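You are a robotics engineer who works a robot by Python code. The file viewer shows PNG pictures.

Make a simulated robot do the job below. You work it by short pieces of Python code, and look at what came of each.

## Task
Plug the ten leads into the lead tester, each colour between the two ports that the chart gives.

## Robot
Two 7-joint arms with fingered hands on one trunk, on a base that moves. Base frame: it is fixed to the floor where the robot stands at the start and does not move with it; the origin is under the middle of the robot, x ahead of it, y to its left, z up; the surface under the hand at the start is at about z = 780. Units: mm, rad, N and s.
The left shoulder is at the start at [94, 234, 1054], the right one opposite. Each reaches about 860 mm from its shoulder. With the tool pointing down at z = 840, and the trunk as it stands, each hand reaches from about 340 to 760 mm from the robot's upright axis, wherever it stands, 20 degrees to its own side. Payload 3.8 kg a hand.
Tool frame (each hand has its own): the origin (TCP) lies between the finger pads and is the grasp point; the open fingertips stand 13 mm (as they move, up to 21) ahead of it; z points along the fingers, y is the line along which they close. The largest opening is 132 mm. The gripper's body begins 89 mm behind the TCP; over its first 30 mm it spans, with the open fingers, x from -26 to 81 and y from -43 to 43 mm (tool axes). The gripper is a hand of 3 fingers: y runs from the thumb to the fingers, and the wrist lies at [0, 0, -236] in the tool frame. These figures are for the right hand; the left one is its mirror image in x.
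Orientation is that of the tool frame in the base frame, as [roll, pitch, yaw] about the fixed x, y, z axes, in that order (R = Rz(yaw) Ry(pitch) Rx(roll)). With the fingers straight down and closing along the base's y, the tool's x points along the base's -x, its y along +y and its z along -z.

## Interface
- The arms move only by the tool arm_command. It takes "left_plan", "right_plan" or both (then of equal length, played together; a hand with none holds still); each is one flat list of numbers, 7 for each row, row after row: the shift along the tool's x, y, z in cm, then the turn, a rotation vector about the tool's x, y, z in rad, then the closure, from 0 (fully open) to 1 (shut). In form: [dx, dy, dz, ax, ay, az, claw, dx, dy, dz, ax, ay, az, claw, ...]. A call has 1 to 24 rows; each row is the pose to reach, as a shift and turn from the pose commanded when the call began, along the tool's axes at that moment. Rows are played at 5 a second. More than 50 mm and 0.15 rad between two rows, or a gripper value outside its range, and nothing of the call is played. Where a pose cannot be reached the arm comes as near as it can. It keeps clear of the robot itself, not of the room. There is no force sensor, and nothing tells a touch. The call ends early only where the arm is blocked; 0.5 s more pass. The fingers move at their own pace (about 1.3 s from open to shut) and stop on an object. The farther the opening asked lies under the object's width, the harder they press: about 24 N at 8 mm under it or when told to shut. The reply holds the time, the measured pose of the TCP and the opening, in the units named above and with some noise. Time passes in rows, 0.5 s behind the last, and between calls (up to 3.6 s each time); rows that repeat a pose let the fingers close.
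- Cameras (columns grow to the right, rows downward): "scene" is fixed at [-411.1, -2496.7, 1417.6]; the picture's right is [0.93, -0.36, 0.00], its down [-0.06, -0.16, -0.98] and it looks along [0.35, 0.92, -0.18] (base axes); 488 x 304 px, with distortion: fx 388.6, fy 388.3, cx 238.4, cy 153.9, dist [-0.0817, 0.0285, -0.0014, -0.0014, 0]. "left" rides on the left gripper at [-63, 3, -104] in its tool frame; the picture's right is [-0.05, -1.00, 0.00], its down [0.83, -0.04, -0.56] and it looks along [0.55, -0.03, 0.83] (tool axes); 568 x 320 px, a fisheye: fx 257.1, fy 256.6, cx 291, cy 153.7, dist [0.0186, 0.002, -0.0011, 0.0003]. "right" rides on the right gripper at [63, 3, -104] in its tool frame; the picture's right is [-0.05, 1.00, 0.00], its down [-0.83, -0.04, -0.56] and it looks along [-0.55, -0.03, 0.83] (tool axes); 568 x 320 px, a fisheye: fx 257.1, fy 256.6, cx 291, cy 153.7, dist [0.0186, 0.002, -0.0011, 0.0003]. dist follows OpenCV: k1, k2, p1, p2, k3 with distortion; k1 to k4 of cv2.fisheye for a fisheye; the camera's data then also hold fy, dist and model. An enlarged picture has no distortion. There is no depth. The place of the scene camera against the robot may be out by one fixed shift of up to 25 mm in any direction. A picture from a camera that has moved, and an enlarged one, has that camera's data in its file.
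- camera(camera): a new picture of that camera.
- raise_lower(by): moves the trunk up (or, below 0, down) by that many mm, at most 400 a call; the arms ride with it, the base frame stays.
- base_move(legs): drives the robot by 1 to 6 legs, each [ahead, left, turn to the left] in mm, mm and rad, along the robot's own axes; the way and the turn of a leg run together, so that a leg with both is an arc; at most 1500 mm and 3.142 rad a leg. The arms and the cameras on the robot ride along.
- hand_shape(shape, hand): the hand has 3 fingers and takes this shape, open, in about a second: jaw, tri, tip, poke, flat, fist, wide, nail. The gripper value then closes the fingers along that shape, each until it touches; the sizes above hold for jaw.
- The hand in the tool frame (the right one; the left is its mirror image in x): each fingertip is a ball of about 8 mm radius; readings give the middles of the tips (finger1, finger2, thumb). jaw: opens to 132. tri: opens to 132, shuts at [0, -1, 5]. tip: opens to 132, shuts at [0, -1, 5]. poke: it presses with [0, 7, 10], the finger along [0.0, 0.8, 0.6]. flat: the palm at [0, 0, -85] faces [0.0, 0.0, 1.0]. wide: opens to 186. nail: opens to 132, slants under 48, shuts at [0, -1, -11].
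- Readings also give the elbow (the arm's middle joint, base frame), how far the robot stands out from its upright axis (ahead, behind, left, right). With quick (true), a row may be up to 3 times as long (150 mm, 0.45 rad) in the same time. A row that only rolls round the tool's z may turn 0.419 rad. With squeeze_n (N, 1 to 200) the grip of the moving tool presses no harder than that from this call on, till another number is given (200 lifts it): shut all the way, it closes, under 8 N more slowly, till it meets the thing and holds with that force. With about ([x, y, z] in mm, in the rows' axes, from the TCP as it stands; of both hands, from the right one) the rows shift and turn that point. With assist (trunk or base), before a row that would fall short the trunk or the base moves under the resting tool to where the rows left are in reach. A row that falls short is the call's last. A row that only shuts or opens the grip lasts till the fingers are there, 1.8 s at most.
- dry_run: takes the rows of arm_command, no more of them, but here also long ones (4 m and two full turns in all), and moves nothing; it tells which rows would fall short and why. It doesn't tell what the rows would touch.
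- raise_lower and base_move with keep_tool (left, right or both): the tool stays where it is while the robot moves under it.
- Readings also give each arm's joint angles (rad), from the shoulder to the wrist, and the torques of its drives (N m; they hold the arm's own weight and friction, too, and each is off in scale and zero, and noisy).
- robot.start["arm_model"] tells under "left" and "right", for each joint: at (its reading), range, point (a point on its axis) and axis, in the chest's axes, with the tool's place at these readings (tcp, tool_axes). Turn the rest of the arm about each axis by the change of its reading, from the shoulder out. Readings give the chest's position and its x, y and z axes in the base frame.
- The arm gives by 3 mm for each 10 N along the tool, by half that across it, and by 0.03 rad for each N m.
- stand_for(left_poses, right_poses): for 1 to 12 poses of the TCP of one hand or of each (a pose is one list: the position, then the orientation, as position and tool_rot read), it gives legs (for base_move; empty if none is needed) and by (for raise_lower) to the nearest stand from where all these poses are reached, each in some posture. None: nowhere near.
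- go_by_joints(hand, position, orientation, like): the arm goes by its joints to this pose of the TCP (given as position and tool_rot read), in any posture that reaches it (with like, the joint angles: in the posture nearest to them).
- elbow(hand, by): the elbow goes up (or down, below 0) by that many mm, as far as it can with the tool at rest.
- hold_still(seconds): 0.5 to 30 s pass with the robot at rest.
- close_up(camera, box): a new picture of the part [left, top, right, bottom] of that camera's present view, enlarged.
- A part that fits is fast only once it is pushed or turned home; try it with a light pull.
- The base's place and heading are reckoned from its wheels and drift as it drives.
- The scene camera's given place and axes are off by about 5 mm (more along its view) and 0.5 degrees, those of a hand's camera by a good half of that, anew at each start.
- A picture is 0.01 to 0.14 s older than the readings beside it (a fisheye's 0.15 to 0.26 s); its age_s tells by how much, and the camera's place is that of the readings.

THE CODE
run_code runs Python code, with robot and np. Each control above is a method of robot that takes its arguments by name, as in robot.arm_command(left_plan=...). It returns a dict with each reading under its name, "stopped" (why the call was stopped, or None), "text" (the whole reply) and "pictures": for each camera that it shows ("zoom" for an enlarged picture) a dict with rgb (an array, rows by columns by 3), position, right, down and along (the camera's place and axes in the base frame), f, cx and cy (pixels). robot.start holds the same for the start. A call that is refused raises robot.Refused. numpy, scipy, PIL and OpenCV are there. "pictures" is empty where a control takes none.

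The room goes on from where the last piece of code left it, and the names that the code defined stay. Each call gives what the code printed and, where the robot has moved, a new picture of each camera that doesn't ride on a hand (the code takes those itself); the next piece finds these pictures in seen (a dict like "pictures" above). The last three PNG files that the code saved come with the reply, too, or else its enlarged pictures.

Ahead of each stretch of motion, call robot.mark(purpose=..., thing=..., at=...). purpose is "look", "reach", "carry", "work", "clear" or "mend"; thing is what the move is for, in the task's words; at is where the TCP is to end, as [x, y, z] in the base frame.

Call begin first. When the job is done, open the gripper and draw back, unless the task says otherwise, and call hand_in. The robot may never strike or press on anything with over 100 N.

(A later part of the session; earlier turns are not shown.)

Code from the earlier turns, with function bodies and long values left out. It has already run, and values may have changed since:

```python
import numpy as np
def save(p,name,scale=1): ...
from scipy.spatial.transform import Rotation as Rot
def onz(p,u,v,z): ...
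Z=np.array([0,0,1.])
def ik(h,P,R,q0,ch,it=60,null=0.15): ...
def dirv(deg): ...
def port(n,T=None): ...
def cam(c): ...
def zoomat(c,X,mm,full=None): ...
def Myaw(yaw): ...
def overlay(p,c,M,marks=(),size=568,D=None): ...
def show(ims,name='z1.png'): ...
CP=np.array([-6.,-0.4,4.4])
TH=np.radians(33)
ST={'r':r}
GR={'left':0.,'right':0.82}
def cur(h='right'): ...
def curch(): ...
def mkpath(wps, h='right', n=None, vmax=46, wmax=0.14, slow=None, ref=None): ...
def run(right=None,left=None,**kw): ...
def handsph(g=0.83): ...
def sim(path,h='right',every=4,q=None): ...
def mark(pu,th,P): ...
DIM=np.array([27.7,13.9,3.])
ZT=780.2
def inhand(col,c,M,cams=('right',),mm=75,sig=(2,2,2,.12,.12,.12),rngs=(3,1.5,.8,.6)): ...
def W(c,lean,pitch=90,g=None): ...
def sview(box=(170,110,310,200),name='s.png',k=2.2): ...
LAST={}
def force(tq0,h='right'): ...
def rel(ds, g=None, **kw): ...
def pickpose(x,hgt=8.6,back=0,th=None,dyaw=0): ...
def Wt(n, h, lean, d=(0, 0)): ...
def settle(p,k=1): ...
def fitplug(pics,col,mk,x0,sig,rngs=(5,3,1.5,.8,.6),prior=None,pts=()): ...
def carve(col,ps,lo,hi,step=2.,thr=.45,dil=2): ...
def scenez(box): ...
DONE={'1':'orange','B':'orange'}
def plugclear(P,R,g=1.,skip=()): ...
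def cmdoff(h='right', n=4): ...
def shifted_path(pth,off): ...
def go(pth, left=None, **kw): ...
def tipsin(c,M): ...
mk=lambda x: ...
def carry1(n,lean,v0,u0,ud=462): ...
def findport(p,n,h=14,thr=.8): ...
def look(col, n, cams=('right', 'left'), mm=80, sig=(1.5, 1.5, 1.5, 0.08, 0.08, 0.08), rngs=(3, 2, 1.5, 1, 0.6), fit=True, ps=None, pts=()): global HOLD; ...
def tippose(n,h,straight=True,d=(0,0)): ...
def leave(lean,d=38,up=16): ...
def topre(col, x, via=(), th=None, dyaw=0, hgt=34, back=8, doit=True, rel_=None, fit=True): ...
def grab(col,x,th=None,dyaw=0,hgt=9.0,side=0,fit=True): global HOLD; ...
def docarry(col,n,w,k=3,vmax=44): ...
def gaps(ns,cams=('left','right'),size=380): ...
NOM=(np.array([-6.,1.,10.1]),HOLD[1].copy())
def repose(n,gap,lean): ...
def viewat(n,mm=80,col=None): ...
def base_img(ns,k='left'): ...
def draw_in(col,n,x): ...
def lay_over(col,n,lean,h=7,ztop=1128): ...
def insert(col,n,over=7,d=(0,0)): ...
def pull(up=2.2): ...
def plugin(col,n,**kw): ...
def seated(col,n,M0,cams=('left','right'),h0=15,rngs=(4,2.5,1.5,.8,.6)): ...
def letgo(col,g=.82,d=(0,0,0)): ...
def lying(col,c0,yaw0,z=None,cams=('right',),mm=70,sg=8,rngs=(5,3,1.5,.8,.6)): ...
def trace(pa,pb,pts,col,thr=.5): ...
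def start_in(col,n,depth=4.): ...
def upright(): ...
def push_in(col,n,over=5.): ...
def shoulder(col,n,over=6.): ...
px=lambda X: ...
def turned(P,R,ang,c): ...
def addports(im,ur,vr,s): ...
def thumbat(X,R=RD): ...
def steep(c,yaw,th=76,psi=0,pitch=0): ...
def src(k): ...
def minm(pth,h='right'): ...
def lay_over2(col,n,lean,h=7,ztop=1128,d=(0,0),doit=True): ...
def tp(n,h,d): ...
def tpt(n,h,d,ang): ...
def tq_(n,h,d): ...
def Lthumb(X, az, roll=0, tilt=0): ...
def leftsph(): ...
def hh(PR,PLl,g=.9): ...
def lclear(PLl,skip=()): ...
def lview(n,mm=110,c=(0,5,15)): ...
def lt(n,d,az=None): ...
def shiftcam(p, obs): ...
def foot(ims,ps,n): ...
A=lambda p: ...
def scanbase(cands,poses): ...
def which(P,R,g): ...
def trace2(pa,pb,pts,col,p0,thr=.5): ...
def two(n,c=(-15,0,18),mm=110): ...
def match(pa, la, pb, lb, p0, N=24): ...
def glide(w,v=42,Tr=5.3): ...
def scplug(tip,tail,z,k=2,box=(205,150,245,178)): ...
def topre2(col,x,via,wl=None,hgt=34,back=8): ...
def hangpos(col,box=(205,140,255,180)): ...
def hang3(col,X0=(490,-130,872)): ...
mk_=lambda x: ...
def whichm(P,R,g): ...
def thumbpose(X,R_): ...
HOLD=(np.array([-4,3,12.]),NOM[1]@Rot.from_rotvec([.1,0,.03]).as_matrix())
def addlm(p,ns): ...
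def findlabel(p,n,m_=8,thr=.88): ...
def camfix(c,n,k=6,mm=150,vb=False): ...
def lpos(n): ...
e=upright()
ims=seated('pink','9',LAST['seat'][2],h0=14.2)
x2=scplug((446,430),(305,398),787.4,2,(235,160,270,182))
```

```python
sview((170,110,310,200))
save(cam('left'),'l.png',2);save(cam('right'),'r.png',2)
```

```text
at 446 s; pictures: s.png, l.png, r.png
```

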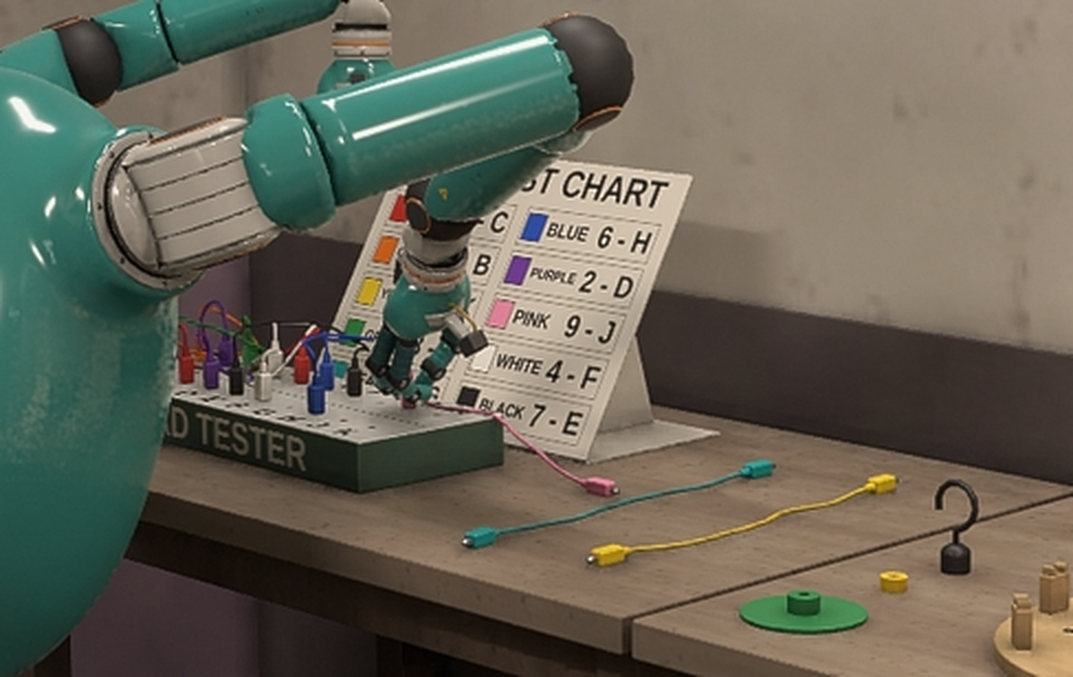

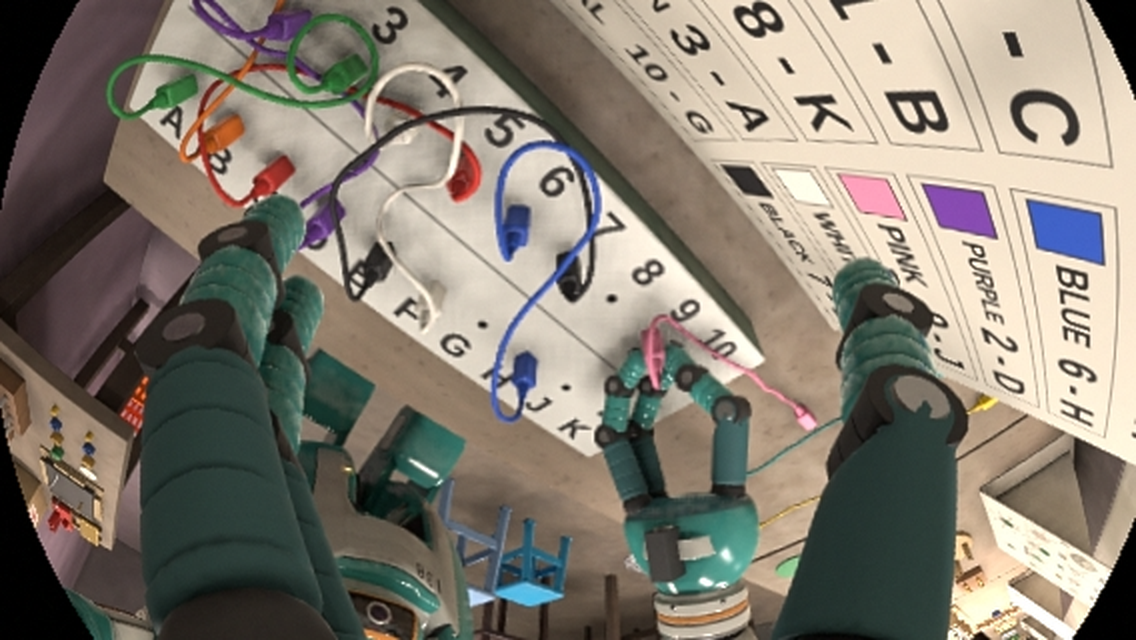

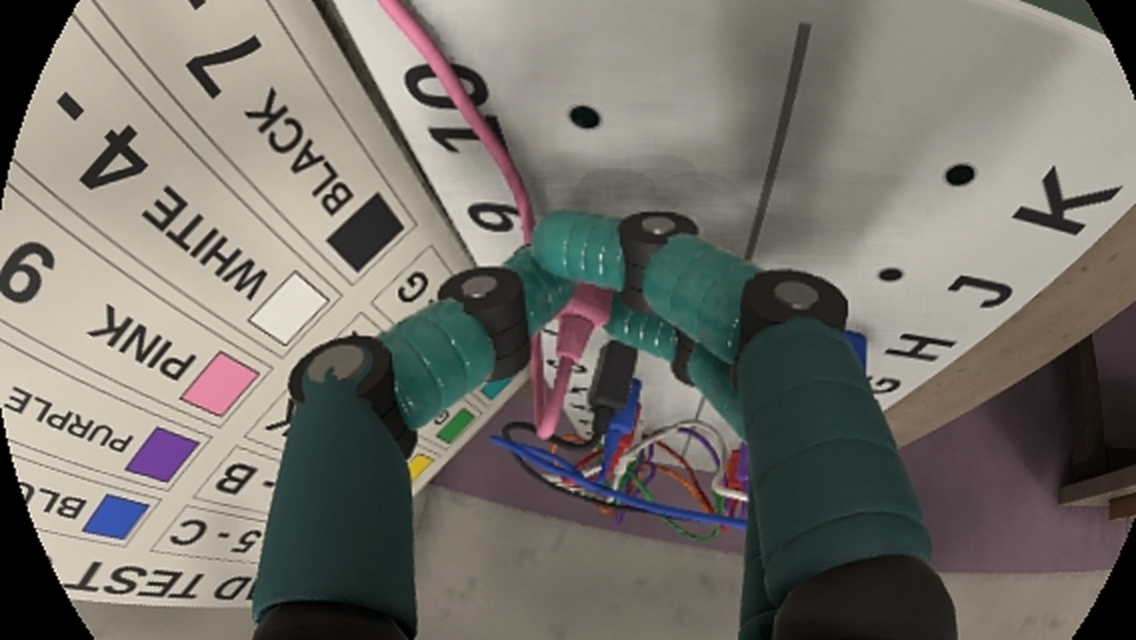

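```python
print(TH)
save(scenez((225,160,265,188)),'s.png',2)
for dy in (-10,0,10):
  for hg in (9,34):
    P_,R_=pickpose(x2,hg,0 if hg==9 else 8,None,dy)
    print(dy,hg,np.round(P_),whichm(P_,R_,.85),whichm(P_,R_,1.),plugclear(P_,R_,.85),'wrist',np.round(P_+R_@[0,0,-236]))
print(np.round(handsph(.85),0))
```

```text
0.5759586531581288
-10 9 [ 539. -293.  797.] (np.float64(8.4), 40, np.float64(1.0)) (np.float64(8.4), 40, np.float64(-1.4)) (89, '7') wrist [565. -97. 925.]
-10 34 [ 539. -285.  822.] (np.float64(27.5), 36, np.float64(26.0)) (np.float64(27.5), 36, np.float64(23.6)) (96, '7') wrist [564. -89. 950.]
0 9 [ 539. -293.  797.] (np.float64(5.4), 37, np.float64(1.0)) (np.float64(5.4), 37, np.float64(-1.4)) (74, '7') wrist [530. -95. 925.]
0 34 [ 539. -285.  822.] (np.float64(22.0), 36, np.float64(26.0)) (np.float64(22.0), 36, np.float64(23.6)) (82, '7') wrist [530. -87. 950.]
10 9 [ 539. -292.  797.] (np.float64(4.8), 37, np.float64(1.0)) (np.float64(4.8), 37, np.float64(-1.4)) (69, 'H') wrist [496. -99. 925.]
10 34 [ 538. -284.  822.] (np.float64(21.5), 36, np.float64(26.0)) (np.float64(21.5), 36, np.float64(23.6)) (80, 'H') wrist [495. -91. 950.]
[[  12.   18.    5.    8.]
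 [  12.   22.   -2.    9.]
 [  12.   26.   -8.    9.]
 [  12.   30.  -15.   10.]
 [  12.   30.  -15.   10.]
 [  12.   34.  -25.   11.]
 [  12.   37.  -36.   12.]
 [  12.   41.  -46.   13.]
 [  12.   41.  -46.   13.]
 [  12.   38.  -61.   14.]
 [  12.   35.  -75.   14.]
 [  12.   32.  -90.   15.]
 [ -12.   18.    5.    8.]
 [ -12.   22.   -2.    9.]
 [ -12.   26.   -8.    9.]
 [ -12.   30.  -15.   10.]
 [ -12.   30.  -15.   10.]
 [ -12.   34.  -25.   11.]
 [ -12.   37.  -36.   12.]
 [ -12.   41.  -46.   13.]
 [ -12.   41.  -46.   13.]
 [ -12.   38.  -61.   14.]
 [ -12.   35.  -75.   14.]
 [ -12.   32.  -90.   15.]
 [   0.  -18.    4.    8.]
 [   0.  -22.   -3.    9.]
 [   0.  -26.  -10.    9.]
 [   0.  -30.  -17.   10.]
 [   0.  -30.  -17.   10.]
 [   0.  -36.  -27.   11.]
 [   0.  -43.  -37.   12.]
 [   0.  -49.  -47.   13.]
 [   0.  -49.  -47.   13.]
 [   0.  -43.  -61.   14.]
 [   0.  -38.  -76.   14.]
 [   0.  -32.  -90.   15.]
 [   0.  -18. -110.   30.]
 [   0.  -18. -125.   30.]
 [   0.   18. -110.   30.]
 [   0.   18. -125.   30.]
 [   0.    0. -140.   36.]
 [   0.    0. -164.   38.]
 [   0.    0. -188.   39.]
 [   0.    0. -212.   40.]
 [   0.    0. -236.   42.]
 [  40.    0. -118.   12.]
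 [  53.    2. -114.   17.]
 [  66.    3. -110.   22.]]
at 446 s; pictures: s.png
```

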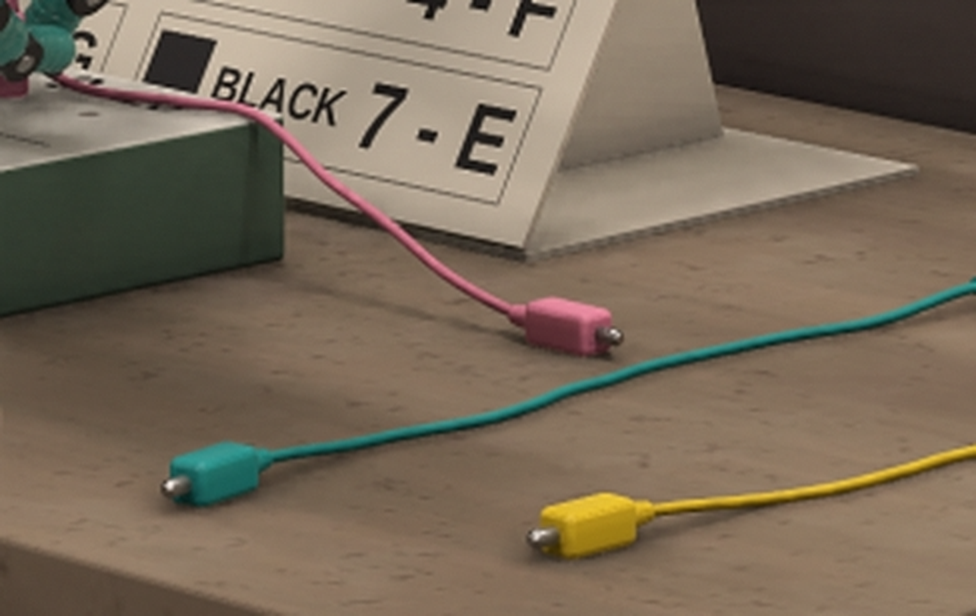

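```python
g0=GR['right'];GR['right']=.82
via=[leave(236,34,20),W((474,-178,905),244,76),W((505,-255,895),258,38)]
pre=pickpose(x2,34,8,None,-4)
pth=settle(mkpath(via+[(*pre,.83)],slow=6),2);sim(pth,every=3)
print([plugclear(*a) for a in pth]);print([whichm(*a)[0] for a in pth]);print([hh(a,cur('left'))[0] for a in pth])
GR['right']=g0
```

```text
2 [ 2.27  1.13 -1.79  2.03 -1.43  0.8   1.43] e0 m0.48 [ 321. -515. 1215.]
5 [ 2.28  1.03 -1.75  1.79 -1.24  1.26  1.16] e0 m0.69 [ 337. -487. 1215.]
8 [ 2.3   0.8  -1.84  1.52 -1.26  1.56  0.94] e0 m0.45 [ 362. -419. 1212.]
11 [ 2.28  0.49 -2.07  1.27 -1.3   1.69  0.81] e0 m0.32 [ 378. -328. 1181.]
14 [ 2.15  0.26 -2.2   1.03 -1.4   1.78  0.73] e0 m0.23 [ 377. -270. 1117.]
16 [ 2.15  0.26 -2.2   1.03 -1.4   1.78  0.73] e0 m0.23 [ 377. -270. 1117.]
17 rows; clearance {'table': (26, 16), 'tester': (11, 0), 'chart': (36, 16), 'wall': (265, 14), 'hook': (348, 0)}
[(54, 'H'), (85, 'H'), (99, None), (99, None), (99, None), (99, None), (99, None), (99, None), (99, None), (99, None), (99, None), (99, None), (99, None), (99, None), (86, '7'), (86, '7'), (86, '7')]
[np.float64(11.0), np.float64(33.5), np.float64(52.3), np.float64(66.4), np.float64(72.4), np.float64(80.0), np.float64(87.9), np.float64(95.5), np.float64(102.0), np.float64(105.8), np.float64(99.4), np.float64(85.8), np.float64(56.6), np.float64(35.3), np.float64(23.5), np.float64(23.5), np.float64(23.5)]
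[np.float64(185.9), np.float64(208.7), np.float64(226.5), np.float64(241.5), np.float64(248.5), np.float64(244.8), np.float64(235.1), np.float64(213.9), np.float64(191.0), np.float64(167.1), np.float64(141.5), np.float64(118.0), np.float64(101.6), np.float64(95.4), np.float64(95.3), np.float64(95.3), np.float64(95.3)]
at 446 s; pictures: none, as the robot has not moved
```

```python
DONE['9']='pink';letgo('pink')
via=[leave(236,34,20),W((474,-178,905),244,76),W((505,-255,895),258,38)]
x,ims=topre('pink',x2,via,dyaw=-4)
show(ims) if ims else None
sview((170,110,310,200));save(cam('left'),'l.png',2)
```

```text
right t 448.2 pinch [494.8 -78.  852.8] w 23.2 q [ 2.2   0.91 -1.87  1.93 -1.75  0.54  1.65] el [ 359. -457. 1186.] stopped None
17 rows; clearance {'table': (26, 16), 'tester': (11, 0), 'chart': (36, 16), 'wall': (265, 14), 'hook': (350, 0)}
every row is in reach
right t 451.7 pinch [ 537.6 -284.8  812.9] w 22.4 q [ 2.16  0.26 -2.22  1.02 -1.39  1.78  0.73] el [ 380. -268. 1117.] stopped None
pink [ 542.6 -298.1  787.4  238.6] (8, 9)
at 452 s; pictures: scene, z1.png, s.png, l.png
```

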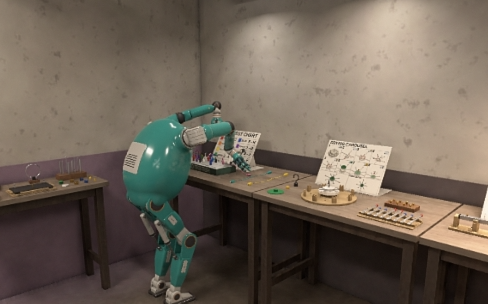

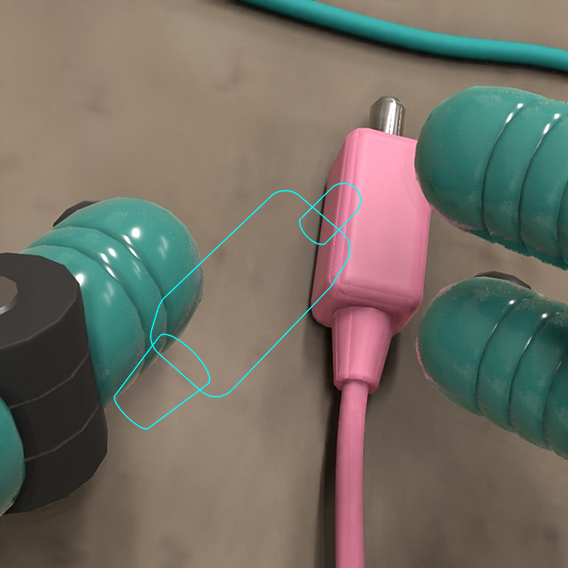

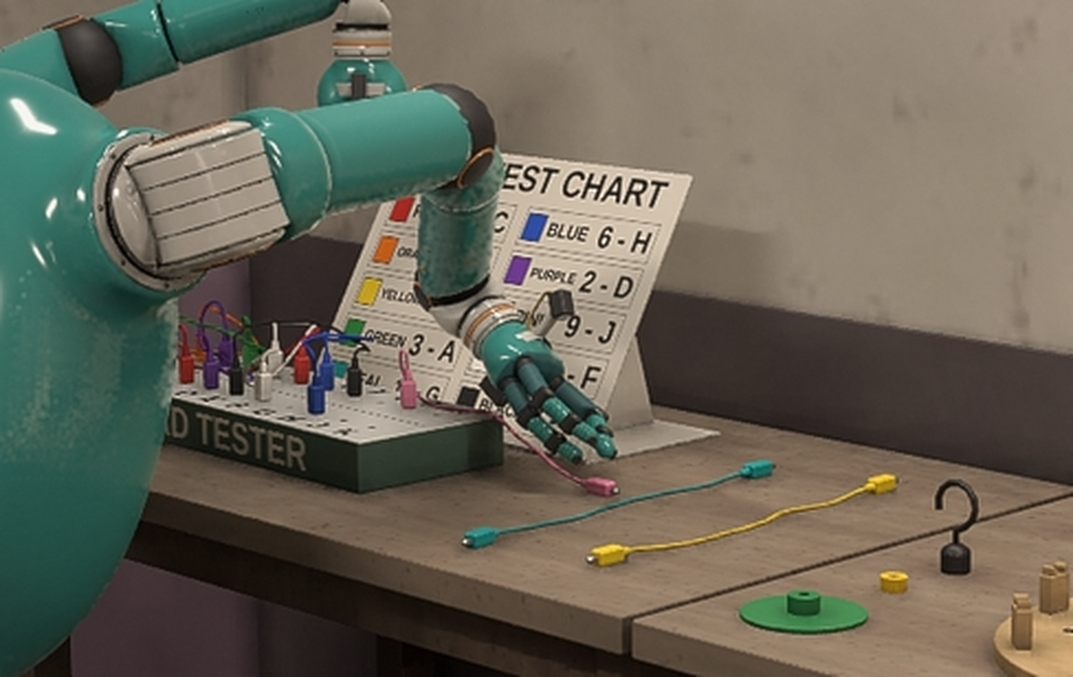

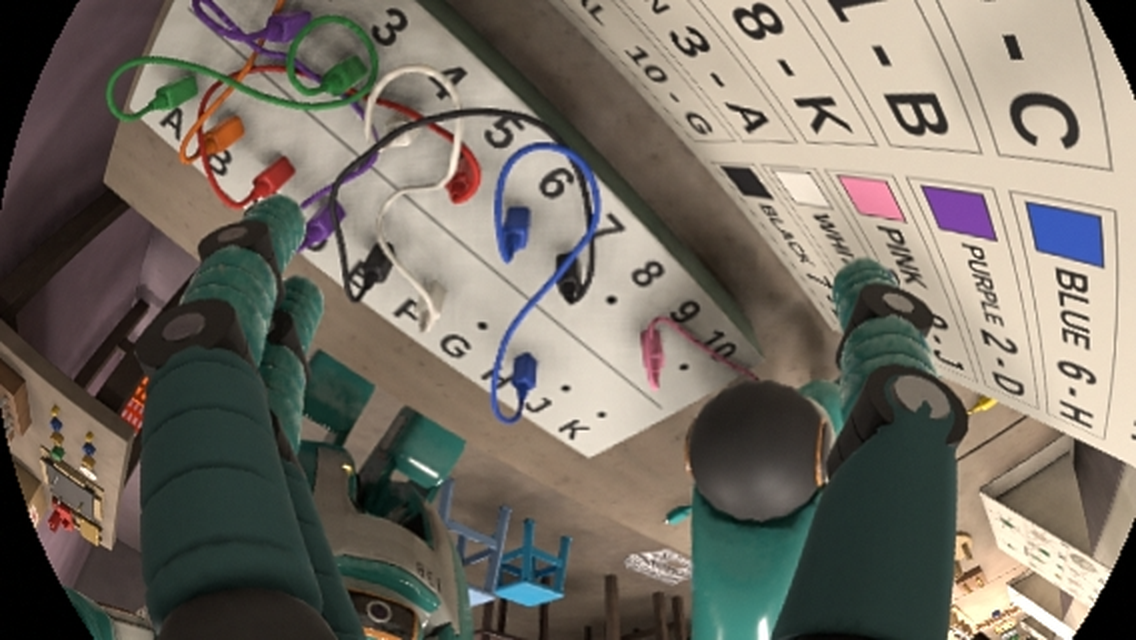

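```python
p=zoomat('right',x2[:3],75);print(p['rgb'].shape)
c0=onz(p,372,225,787.4);print(c0)
x,ims=lying('pink',c0,265,z=787.4,mm=70,sg=4);show(ims)
for dy in(-8,-4,0,4): print(dy,whichm(*pickpose(x,9,0,None,dy),.85),np.round(pickpose(x,9,0,None,dy)[0]))
```

```text
(568, 568, 3)
[ 526.88709831 -313.1204464   787.4       ]
pink [ 526.7 -311.8  787.5  270.9] (90, 91)
-8 (np.float64(12.8), 40, np.float64(1.2)) [ 528. -304.  797.]
-4 (np.float64(12.4), 40, np.float64(1.2)) [ 528. -304.  797.]
0 (np.float64(12.3), 40, np.float64(1.2)) [ 528. -304.  797.]
4 (np.float64(12.4), 40, np.float64(1.2)) [ 528. -304.  797.]
at 452 s; pictures: z1.png
```

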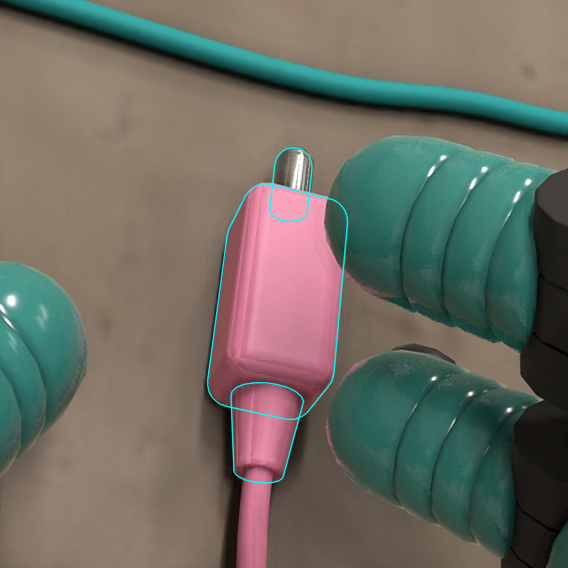

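```python
def grab(col,x,th=None,dyaw=0,hgt=9.0,side=0,fit=True):
    global HOLD
    P1,R1=pickpose(x,hgt,0,th,dyaw);mark('reach',col+' lead',P1);s=np.cross(Z,dirv(x[3]))*side
    d=cur()[0]-P1;lat=abs(d@np.cross(Z,dirv(x[3])))
    w=[(P1+Z*(14 if lat>4 and d[2]>20 else 9)+s,R1,.85)] if d[2]>14 else []
    go(mkpath(w+[(P1+Z*1.3+s,R1,.85)],vmax=14,slow=2.5))
    P,R=cur();e=P1+R1@CP-P-R@CP;print('err',np.round(e,1));e[2]=np.clip(e[2],-2,1)
    run([(P+e*.7,R,.88),(P+e,R,.92),(P+e,R,1.),(P+e,R,1.),(P+e,R,1.)]);ft=np.array(ST['r']['right_fingertips']);gap=np.linalg.norm(ft[1]-ft[2])-16;print(ST['r']['right_fingertips'],'gap %.1f'%gap);P,R=cur()
    M=Myaw(x[3]);mid=P+R@(ft[1]+ft[2])/2;c=x[:3]+M[:,1]*((mid-x[:3])@M[:,1]);M=M@Rot.from_rotvec([.12,0,0]).as_matrix()
    c,M,ps=inhand(col,c,M,sig=(1.5,1.5,.5,.1,.03,.1) if fit else (1e-3,)*6);HOLD=(R.T@(c-P),R.T@M);tipsin(c,M);LAST['dlt']=np.zeros(3)
    a=[(M.T@(P+R@t-c))[0] for t in ft[1:]];LAST['gripok']=8<gap<14 and min(a)>-11.5
    return [overlay(ps[0],c,M)]
xp=x.copy()
ims=grab('pink',xp,dyaw=0);show(ims);print(LAST['gripok'],np.round(HOLD[0],1))
```

```text
right t 453.1 pinch [ 527.4 -302.9  789.8] w 19.2 q [ 2.16  0.3  -2.26  1.16 -1.41  1.69  0.8 ] el [ 382. -280. 1120.] stopped None
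err [-0.8 -1.9 -0.3]
right t 454.8 pinch [ 524.3 -304.6  790.9] w 6.9 q [ 2.17  0.31 -2.26  1.18 -1.41  1.69  0.8 ] el [ 382. -282. 1122.] stopped None
[[12.2, 0.0, -0.2], [-11.5, 14.0, 6.0], [0.2, -7.7, 1.8]] gap 9.0
pink shift(a,side,top) [1.6 2.3 0. ] rot deg [-1.9  0.1  5.3] (27, 27)
tips in plug frame (a,side,top): [[-2.5, 8.8, 19.3], [-8.9, -13.5, 3.3], [-8.2, 11.3, 6.3]]
True [-4.2  1.2 13.5]
at 455 s; pictures: scene, z1.png
```

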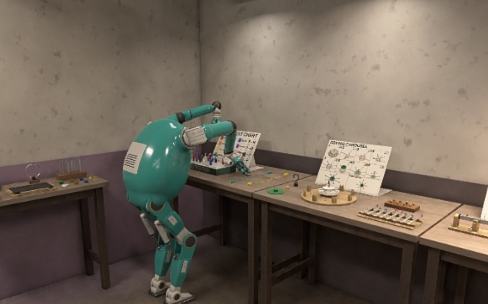

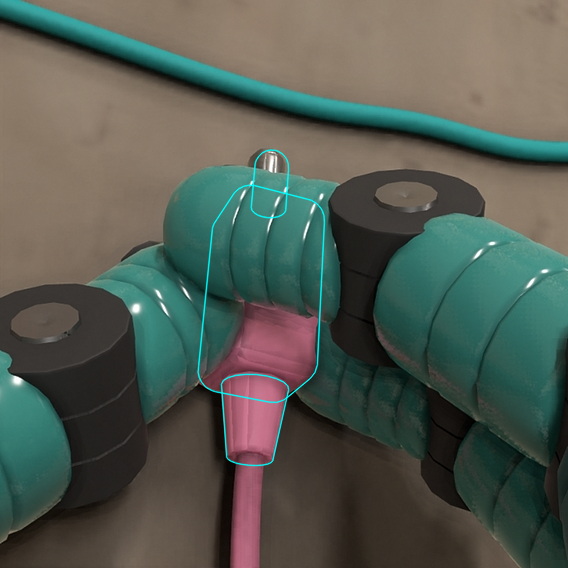

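```python
HOLD=(np.array([-4.8,2,11.5]),NOM[1]@Rot.from_rotvec([.1,0,.03]).as_matrix())
P,R=cur()
w=[(P+Z*22,R),W((526,-262,885),268,18),W((524,-175,995),264,48),W((516,-100,1045),258,72),W((455,-48,1035),254,88),W((402,-78,945),252,90),Wt('J',14,252)]
pth=settle(mkpath(w,vmax=44,wmax=.145,slow=3),2);sim(pth,every=3)
print([hh(a,cur('left'))[0] for a in pth]);print([plugclear(*a)[0] for a in pth])
print([round(np.linalg.norm(a[0]+a[1]@(HOLD[0]-HOLD[1][:,0]*24)-port('9')-Z*39)) for a in pth])
```

```text
2 [ 2.34  0.49 -2.1   1.32 -1.31  1.68  0.78] e0 m0.33 [ 374. -321. 1195.]
5 [ 2.47  0.66 -1.92  1.33 -1.11  1.6   0.74] e0 m0.40 [ 353. -362. 1252.]
8 [ 2.47  0.78 -1.68  1.35 -1.01  1.49  0.83] e0 m0.49 [ 343. -398. 1262.]
11 [ 2.38  0.92 -1.5   1.69 -1.1   1.1   1.16] e0 m0.59 [ 340. -446. 1245.]
14 [ 2.29  1.07 -1.57  2.18 -1.49  0.8   1.62] e0 m0.33 [ 329. -495. 1222.]
17 [ 2.09  1.03 -1.61  2.1  -1.51  0.71  1.32] e0 m0.41 [ 346. -498. 1167.]
20 [ 2.03  1.02 -1.58  2.05 -1.46  0.73  1.19] e0 m0.46 [ 349. -498. 1152.]
21 [ 2.03  1.02 -1.57  2.05 -1.46  0.73  1.19] e0 m0.46 [ 349. -499. 1150.]
22 rows; clearance {'table': (23, 0), 'tester': (25, 19), 'chart': (62, 0), 'wall': (281, 3), 'hook': (310, 21)}
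[np.float64(122.5), np.float64(113.9), np.float64(116.9), np.float64(126.5), np.float64(134.1), np.float64(145.3), np.float64(154.2), np.float64(163.6), np.float64(157.0), np.float64(146.6), np.float64(134.0), np.float64(129.3), np.float64(143.5), np.float64(176.8), np.float64(201.6), np.float64(206.9), np.float64(203.5), np.float64(200.6), np.float64(198.9), np.float64(197.9), np.float64(197.9), np.float64(197.9)]
[43, 85, 99, 99, 99, 99, 99, 99, 99, 99, 99, 99, 99, 99, 90, 61, 44, 36, 33, 31, 31, 31]
[220, 200, 180, 164, 155, 154, 159, 168, 180, 190, 190, 189, 187, 166, 144, 119, 102, 92, 86, 83, 83, 83]
at 455 s; pictures: none, as the robot has not moved
```

```python
ok=docarry('pink','J',w)
pa,pb=two('J',(0,0,18),100)
ims=look('pink','J',ps=[pa,pb],sig=(2,2,2,.1,.1,.1));show(foot(ims,(pa,pb),'J'))
sview((170,110,310,200));save(cam('left'),'l.png',2)
```

```text
22 rows; clearance {'table': (23, 0), 'tester': (25, 19), 'chart': (62, 0), 'wall': (281, 3), 'hook': (310, 21)}
every row is in reach
right t 459.3 pinch [418.2 -79.9 876.3] w 5.4 q [ 2.28  1.   -1.87  2.06 -1.32  0.52  1.13] el [ 345. -479. 1208.] stopped None
ports seen 5 9 dlt [ 0.3 -0.2  0.6]
pink J loc [] d [-0.  -0.1 -0.1] [0.  2.3 0.6] (84, 94) tip-port [ 1.   0.8 15.1] tilt [1.7 2.2] hold [-4.9  2.1 11.6] [0.5  0.13 0.86]
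t face 252.42783898251702
at 459 s; pictures: scene, z1.png, s.png, l.png
```

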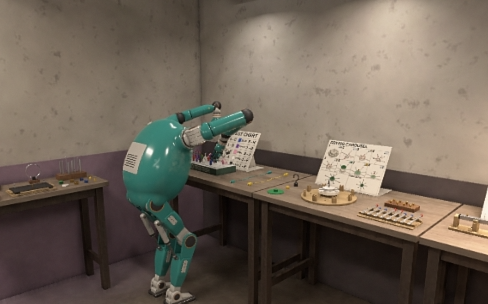

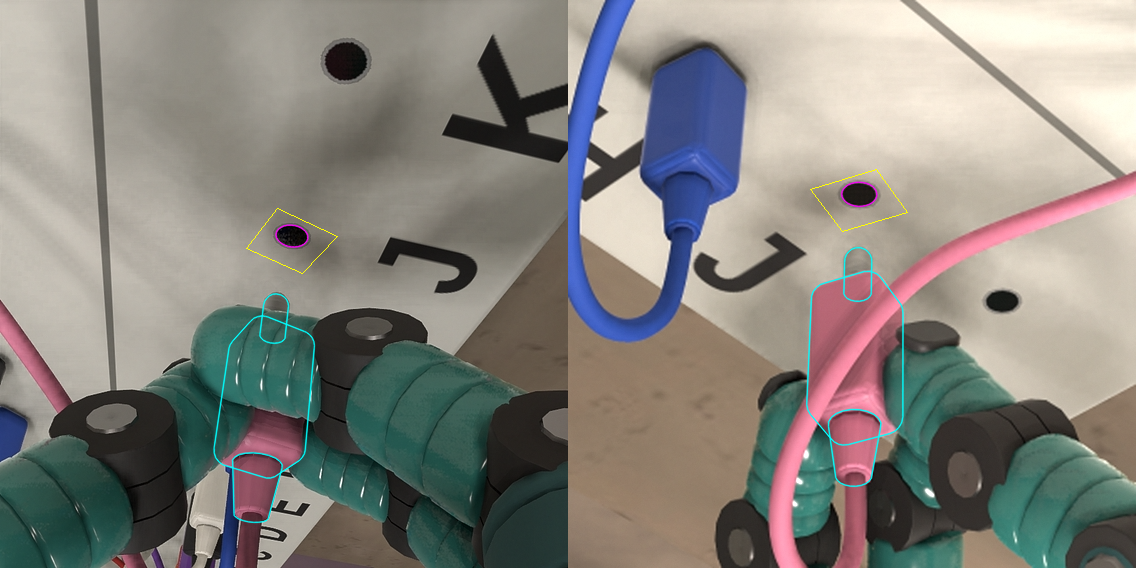

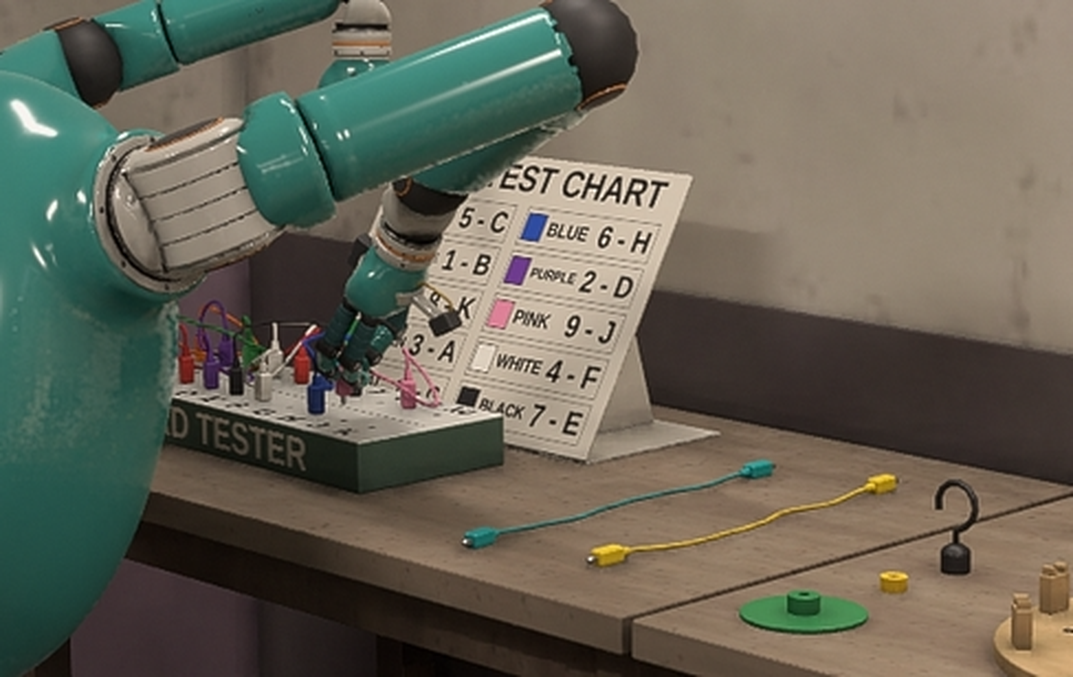

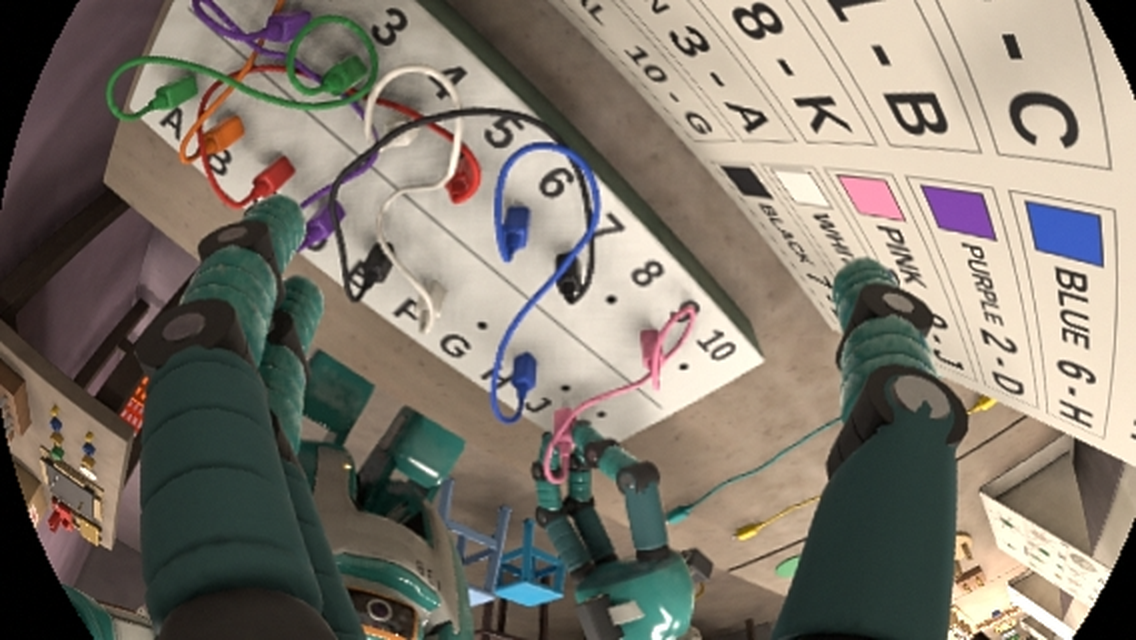

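```python
ims=start_in('pink','J',depth=4.5);show(ims)
```

```text
right t 461.0 pinch [417.1 -79.8 857.9] w 5.4 q [ 2.25  0.95 -1.88  2.02 -1.29  0.55  1.11] el [ 351. -467. 1198.] stopped None
start: lag [-1.  -0.3  1. ] F [1.7 0.2 4.2]
pink J [(6, [-0.8, 0.2, 1.2]), (6, [1.0, -2.0, 0.2])] gap 6.55 off [0.1 0.2] tilt [1. 0.] (82, 91)
tips in plug frame (a,side,top): [[-0.9, 12.3, 18.5], [-7.3, -11.1, 6.2], [-4.8, 12.9, 4.6]]
at 461 s; pictures: scene, z1.png
```

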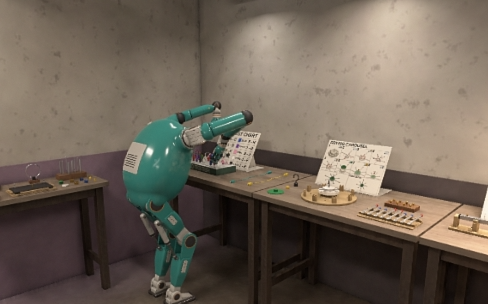

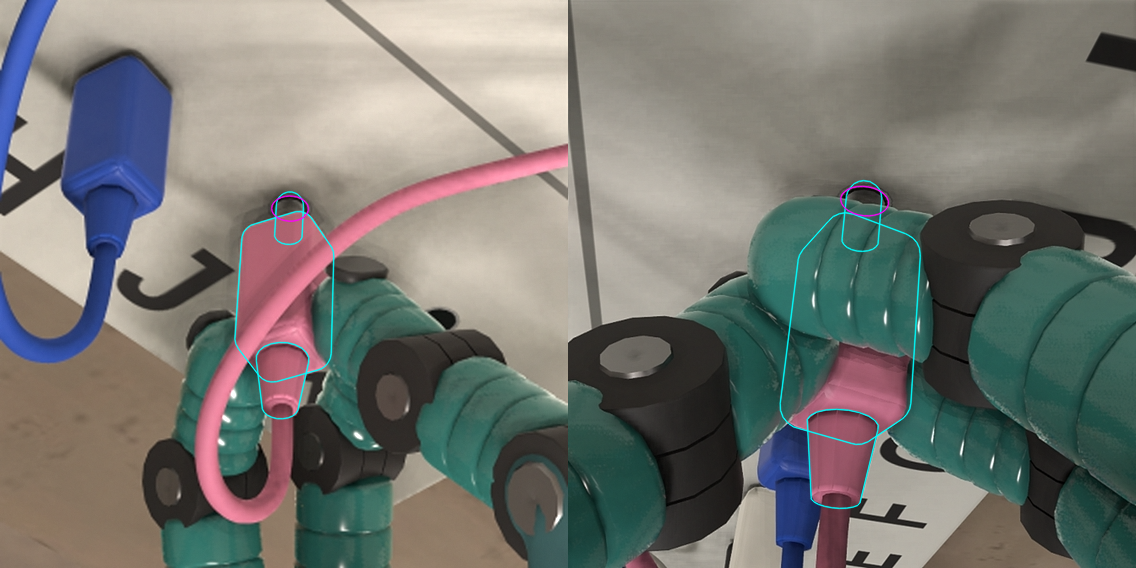

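```python
ims=push_in('pink','J',over=6.5);show(ims)
```

```text
e [0.5 0.  0. ] off [ 0.3 -0.3 -1.3]
right t 462.5 pinch [417.6 -79.5 850.2] w 5.9 q [ 2.23  0.94 -1.88  2.01 -1.31  0.53  1.12] el [ 354. -465. 1191.] stopped None
F [ 0.4 -1.7 12.3]
pink J [(6, [-0.7, 0.1, 0.8]), (6, [1.2, 1.0, -0.5])] gap -0.01 off [0.3 0.3] tilt [0.3 0.3] (91, 98)
tips in plug frame (a,side,top): [[0.8, 11.4, 15.5], [-5.3, -12.0, 2.8], [-4.9, 12.7, 2.1]]
at 463 s; pictures: scene, z1.png
```

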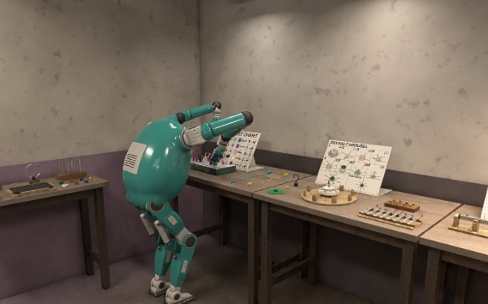

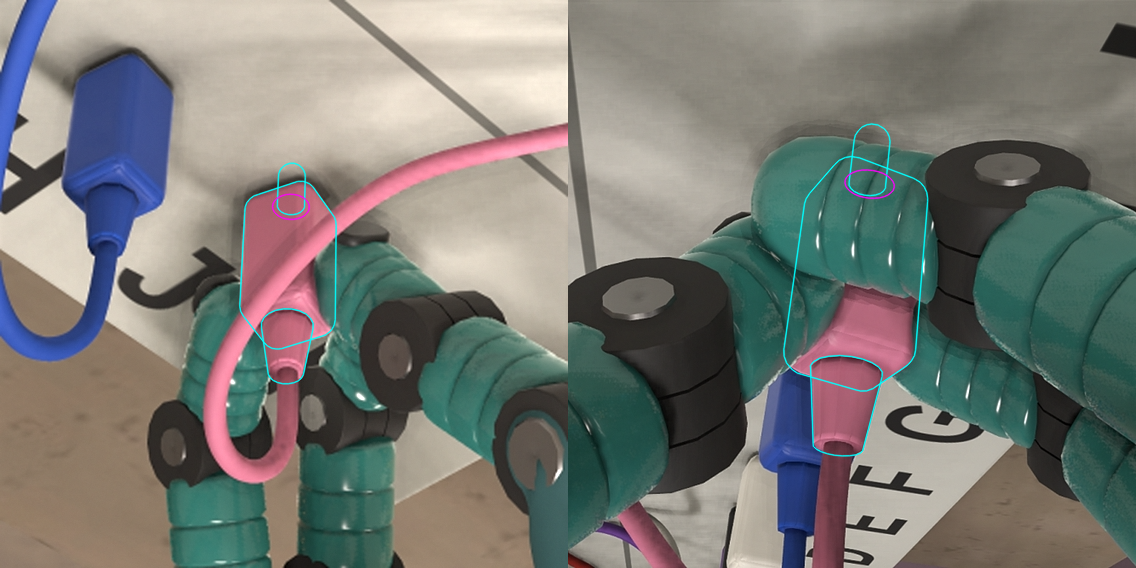

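```python
DONE['J']='pink'
g,no,e=camfix('left','9',14);print(no,e)
p1=g(zoomat('left',[360,-492,787],130));p2=g(zoomat('left',[321,-377,787],130));p3=g(zoomat('left',[450,-380,787],330))
ims=[]
for p,col,x0 in((p1,'yellow',[360,-492,787.4,182]),(p2,'teal',[321,-377,787.4,180])):
    x,q=fitplug([p],col,lambda x:(x[:3],Myaw(x[3]),DIM),np.array(x0,float),np.array([10,10,.3,10]),(8,5,3,1.5,.8));print(col,np.round(x,1),q);ims.append(overlay(p,x[:3],Myaw(x[3])))
show(ims);save(p3,'l.png',1.5)
```

```text
6 [-0.87237237  0.21535907  0.63560564]
yellow [ 360.9 -495.1  787.4  181.3] (103, 103)
teal [ 322.9 -377.5  787.3  191. ] (65, 66)
at 463 s; pictures: z1.png, l.png
```

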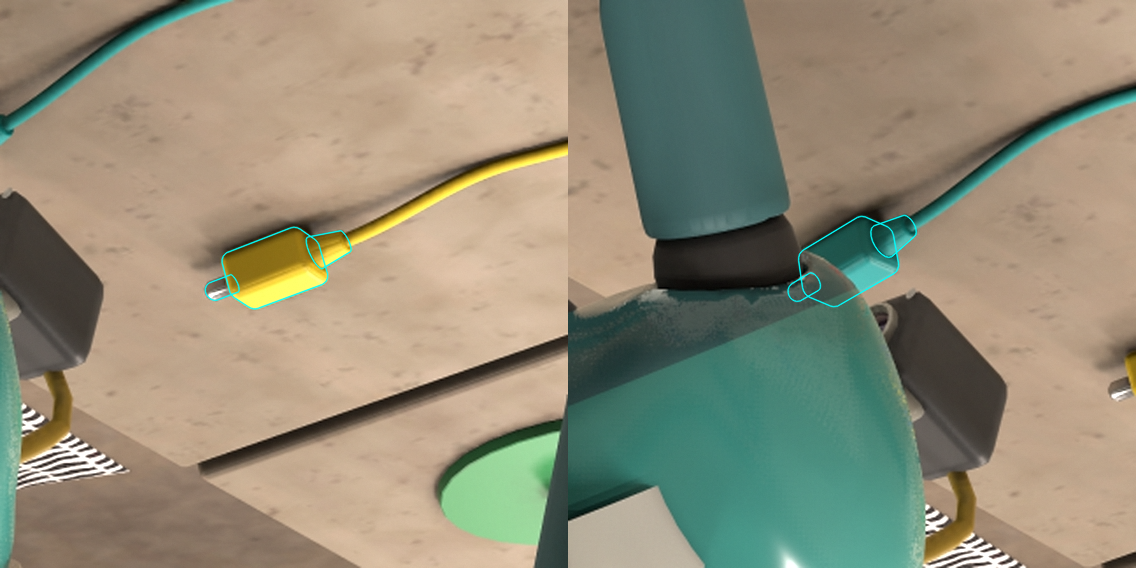

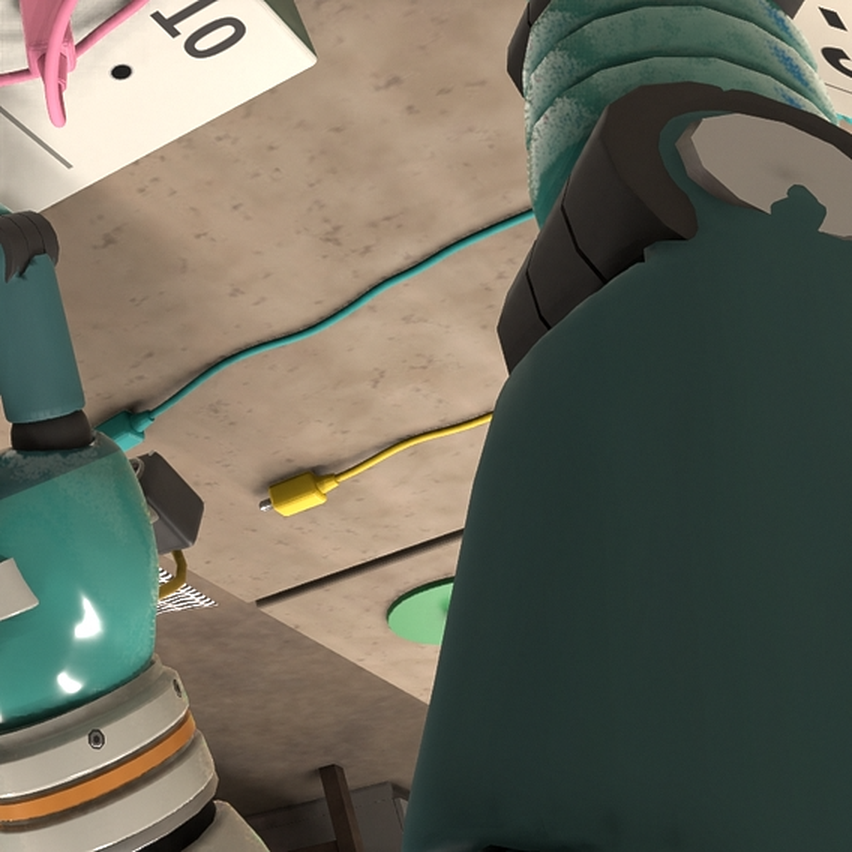

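```python
for uv in[(150,415),(230,360),(320,328),(400,278),(470,238),(530,213)]: print(np.round(onz(p3,uv[0]/1.5,uv[1]/1.5,ZT+2)))
xy=np.array([360.9,-495.1,787.4,181.3])
g0=GR['right'];GR['right']=.82
via=[leave(252,34,20),W((398,-190,905),240,76),W((380,-380,890),208,36)]
pre=pickpose(xy,34,8)
pth=settle(mkpath(via+[(*pre,.83)],slow=6),2);q=sim(pth,every=2)
print([plugclear(*a) for a in pth[:4]])
GR['right']=g0
```

```text
[ 342. -381.  782.]
[ 400. -365.  782.]
[ 446. -370.  782.]
[ 492. -358.  782.]
[ 529. -352.  782.]
[ 555. -353.  782.]
1 [ 2.26  1.16 -1.84  2.17 -1.34  0.64  1.17] e0 m0.34 [ 319. -523. 1206.]
3 [ 2.34  1.21 -1.81  2.28 -1.49  0.82  1.58] e0 m0.23 [ 302. -533. 1226.]
5 [ 2.34  1.29 -1.78  2.31 -1.45  1.03  1.76] e0 m0.20 [ 287. -551. 1226.]
7 [ 2.31  1.34 -1.76  2.24 -1.32  1.25  1.77] e0 m0.27 [ 278. -565. 1220.]
9 [ 2.27  1.36 -1.78  2.11 -1.21  1.45  1.75] e0 m0.40 [ 276. -571. 1210.]
11 [ 2.24  1.34 -1.87  1.93 -1.12  1.61  1.71] e0 m0.40 [ 282. -570. 1202.]
13 [ 2.19  1.28 -2.01  1.7  -1.01  1.7   1.62] e0 m0.31 [ 297. -561. 1187.]
15 [ 2.07  1.17 -2.14  1.39 -0.87  1.79  1.5 ] e0 m0.22 [ 321. -543. 1154.]
17 [ 1.99  1.08 -2.22  1.19 -0.77  1.86  1.4 ] e0 m0.15 [ 336. -528. 1127.]
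19 [ 1.99  1.08 -2.23  1.19 -0.77  1.86  1.4 ] e0 m0.15 [ 336. -527. 1128.]
20 rows; clearance {'table': (26, 19), 'tester': (12, 0), 'chart': (177, 0), 'wall': (240, 17), 'hook': (135, 17)}
[(10, 'J'), (48, 'J'), (67, 'J'), (83, 'J')]
at 463 s; pictures: none, as the robot has not moved
```

```python
for dy in(-8,0,8):
    q_,e,m,_=ik('right',*pickpose(xy,9,0,None,dy),q,curch(),it=40,null=.04);print(dy,np.round(q_,2),round(m,2))
letgo('pink')
via=[leave(252,34,20),W((398,-190,905),240,76),W((380,-380,890),208,36)]
x,ims=topre('yellow',xy,via)
show(ims) if ims else None
sview((170,110,310,200));save(cam('left'),'l.png',2)
```

```text
-8 [ 1.9   1.11 -2.17  1.15 -0.72  1.82  1.46] 0.19
0 [ 1.93  1.08 -2.18  1.19 -0.8   1.82  1.41] 0.19
8 [ 1.95  1.05 -2.19  1.24 -0.88  1.81  1.37] 0.2
right t 464.4 pinch [417.4 -79.6 851. ] w 23.7 q [ 2.24  0.94 -1.88  2.01 -1.31  0.54  1.12] el [ 353. -465. 1193.] stopped None
20 rows; clearance {'table': (26, 19), 'tester': (13, 0), 'chart': (178, 0), 'wall': (240, 17), 'hook': (135, 17)}
every row is in reach
right t 468.5 pinch [ 375.  -495.9  812.8] w 23.4 q [ 1.99  1.08 -2.23  1.18 -0.77  1.85  1.4 ] el [ 338. -526. 1126.] stopped None
yellow [ 360.8 -493.8  787.5  181.1] (104, 104)
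at 469 s; pictures: scene, z1.png, s.png, l.png
```

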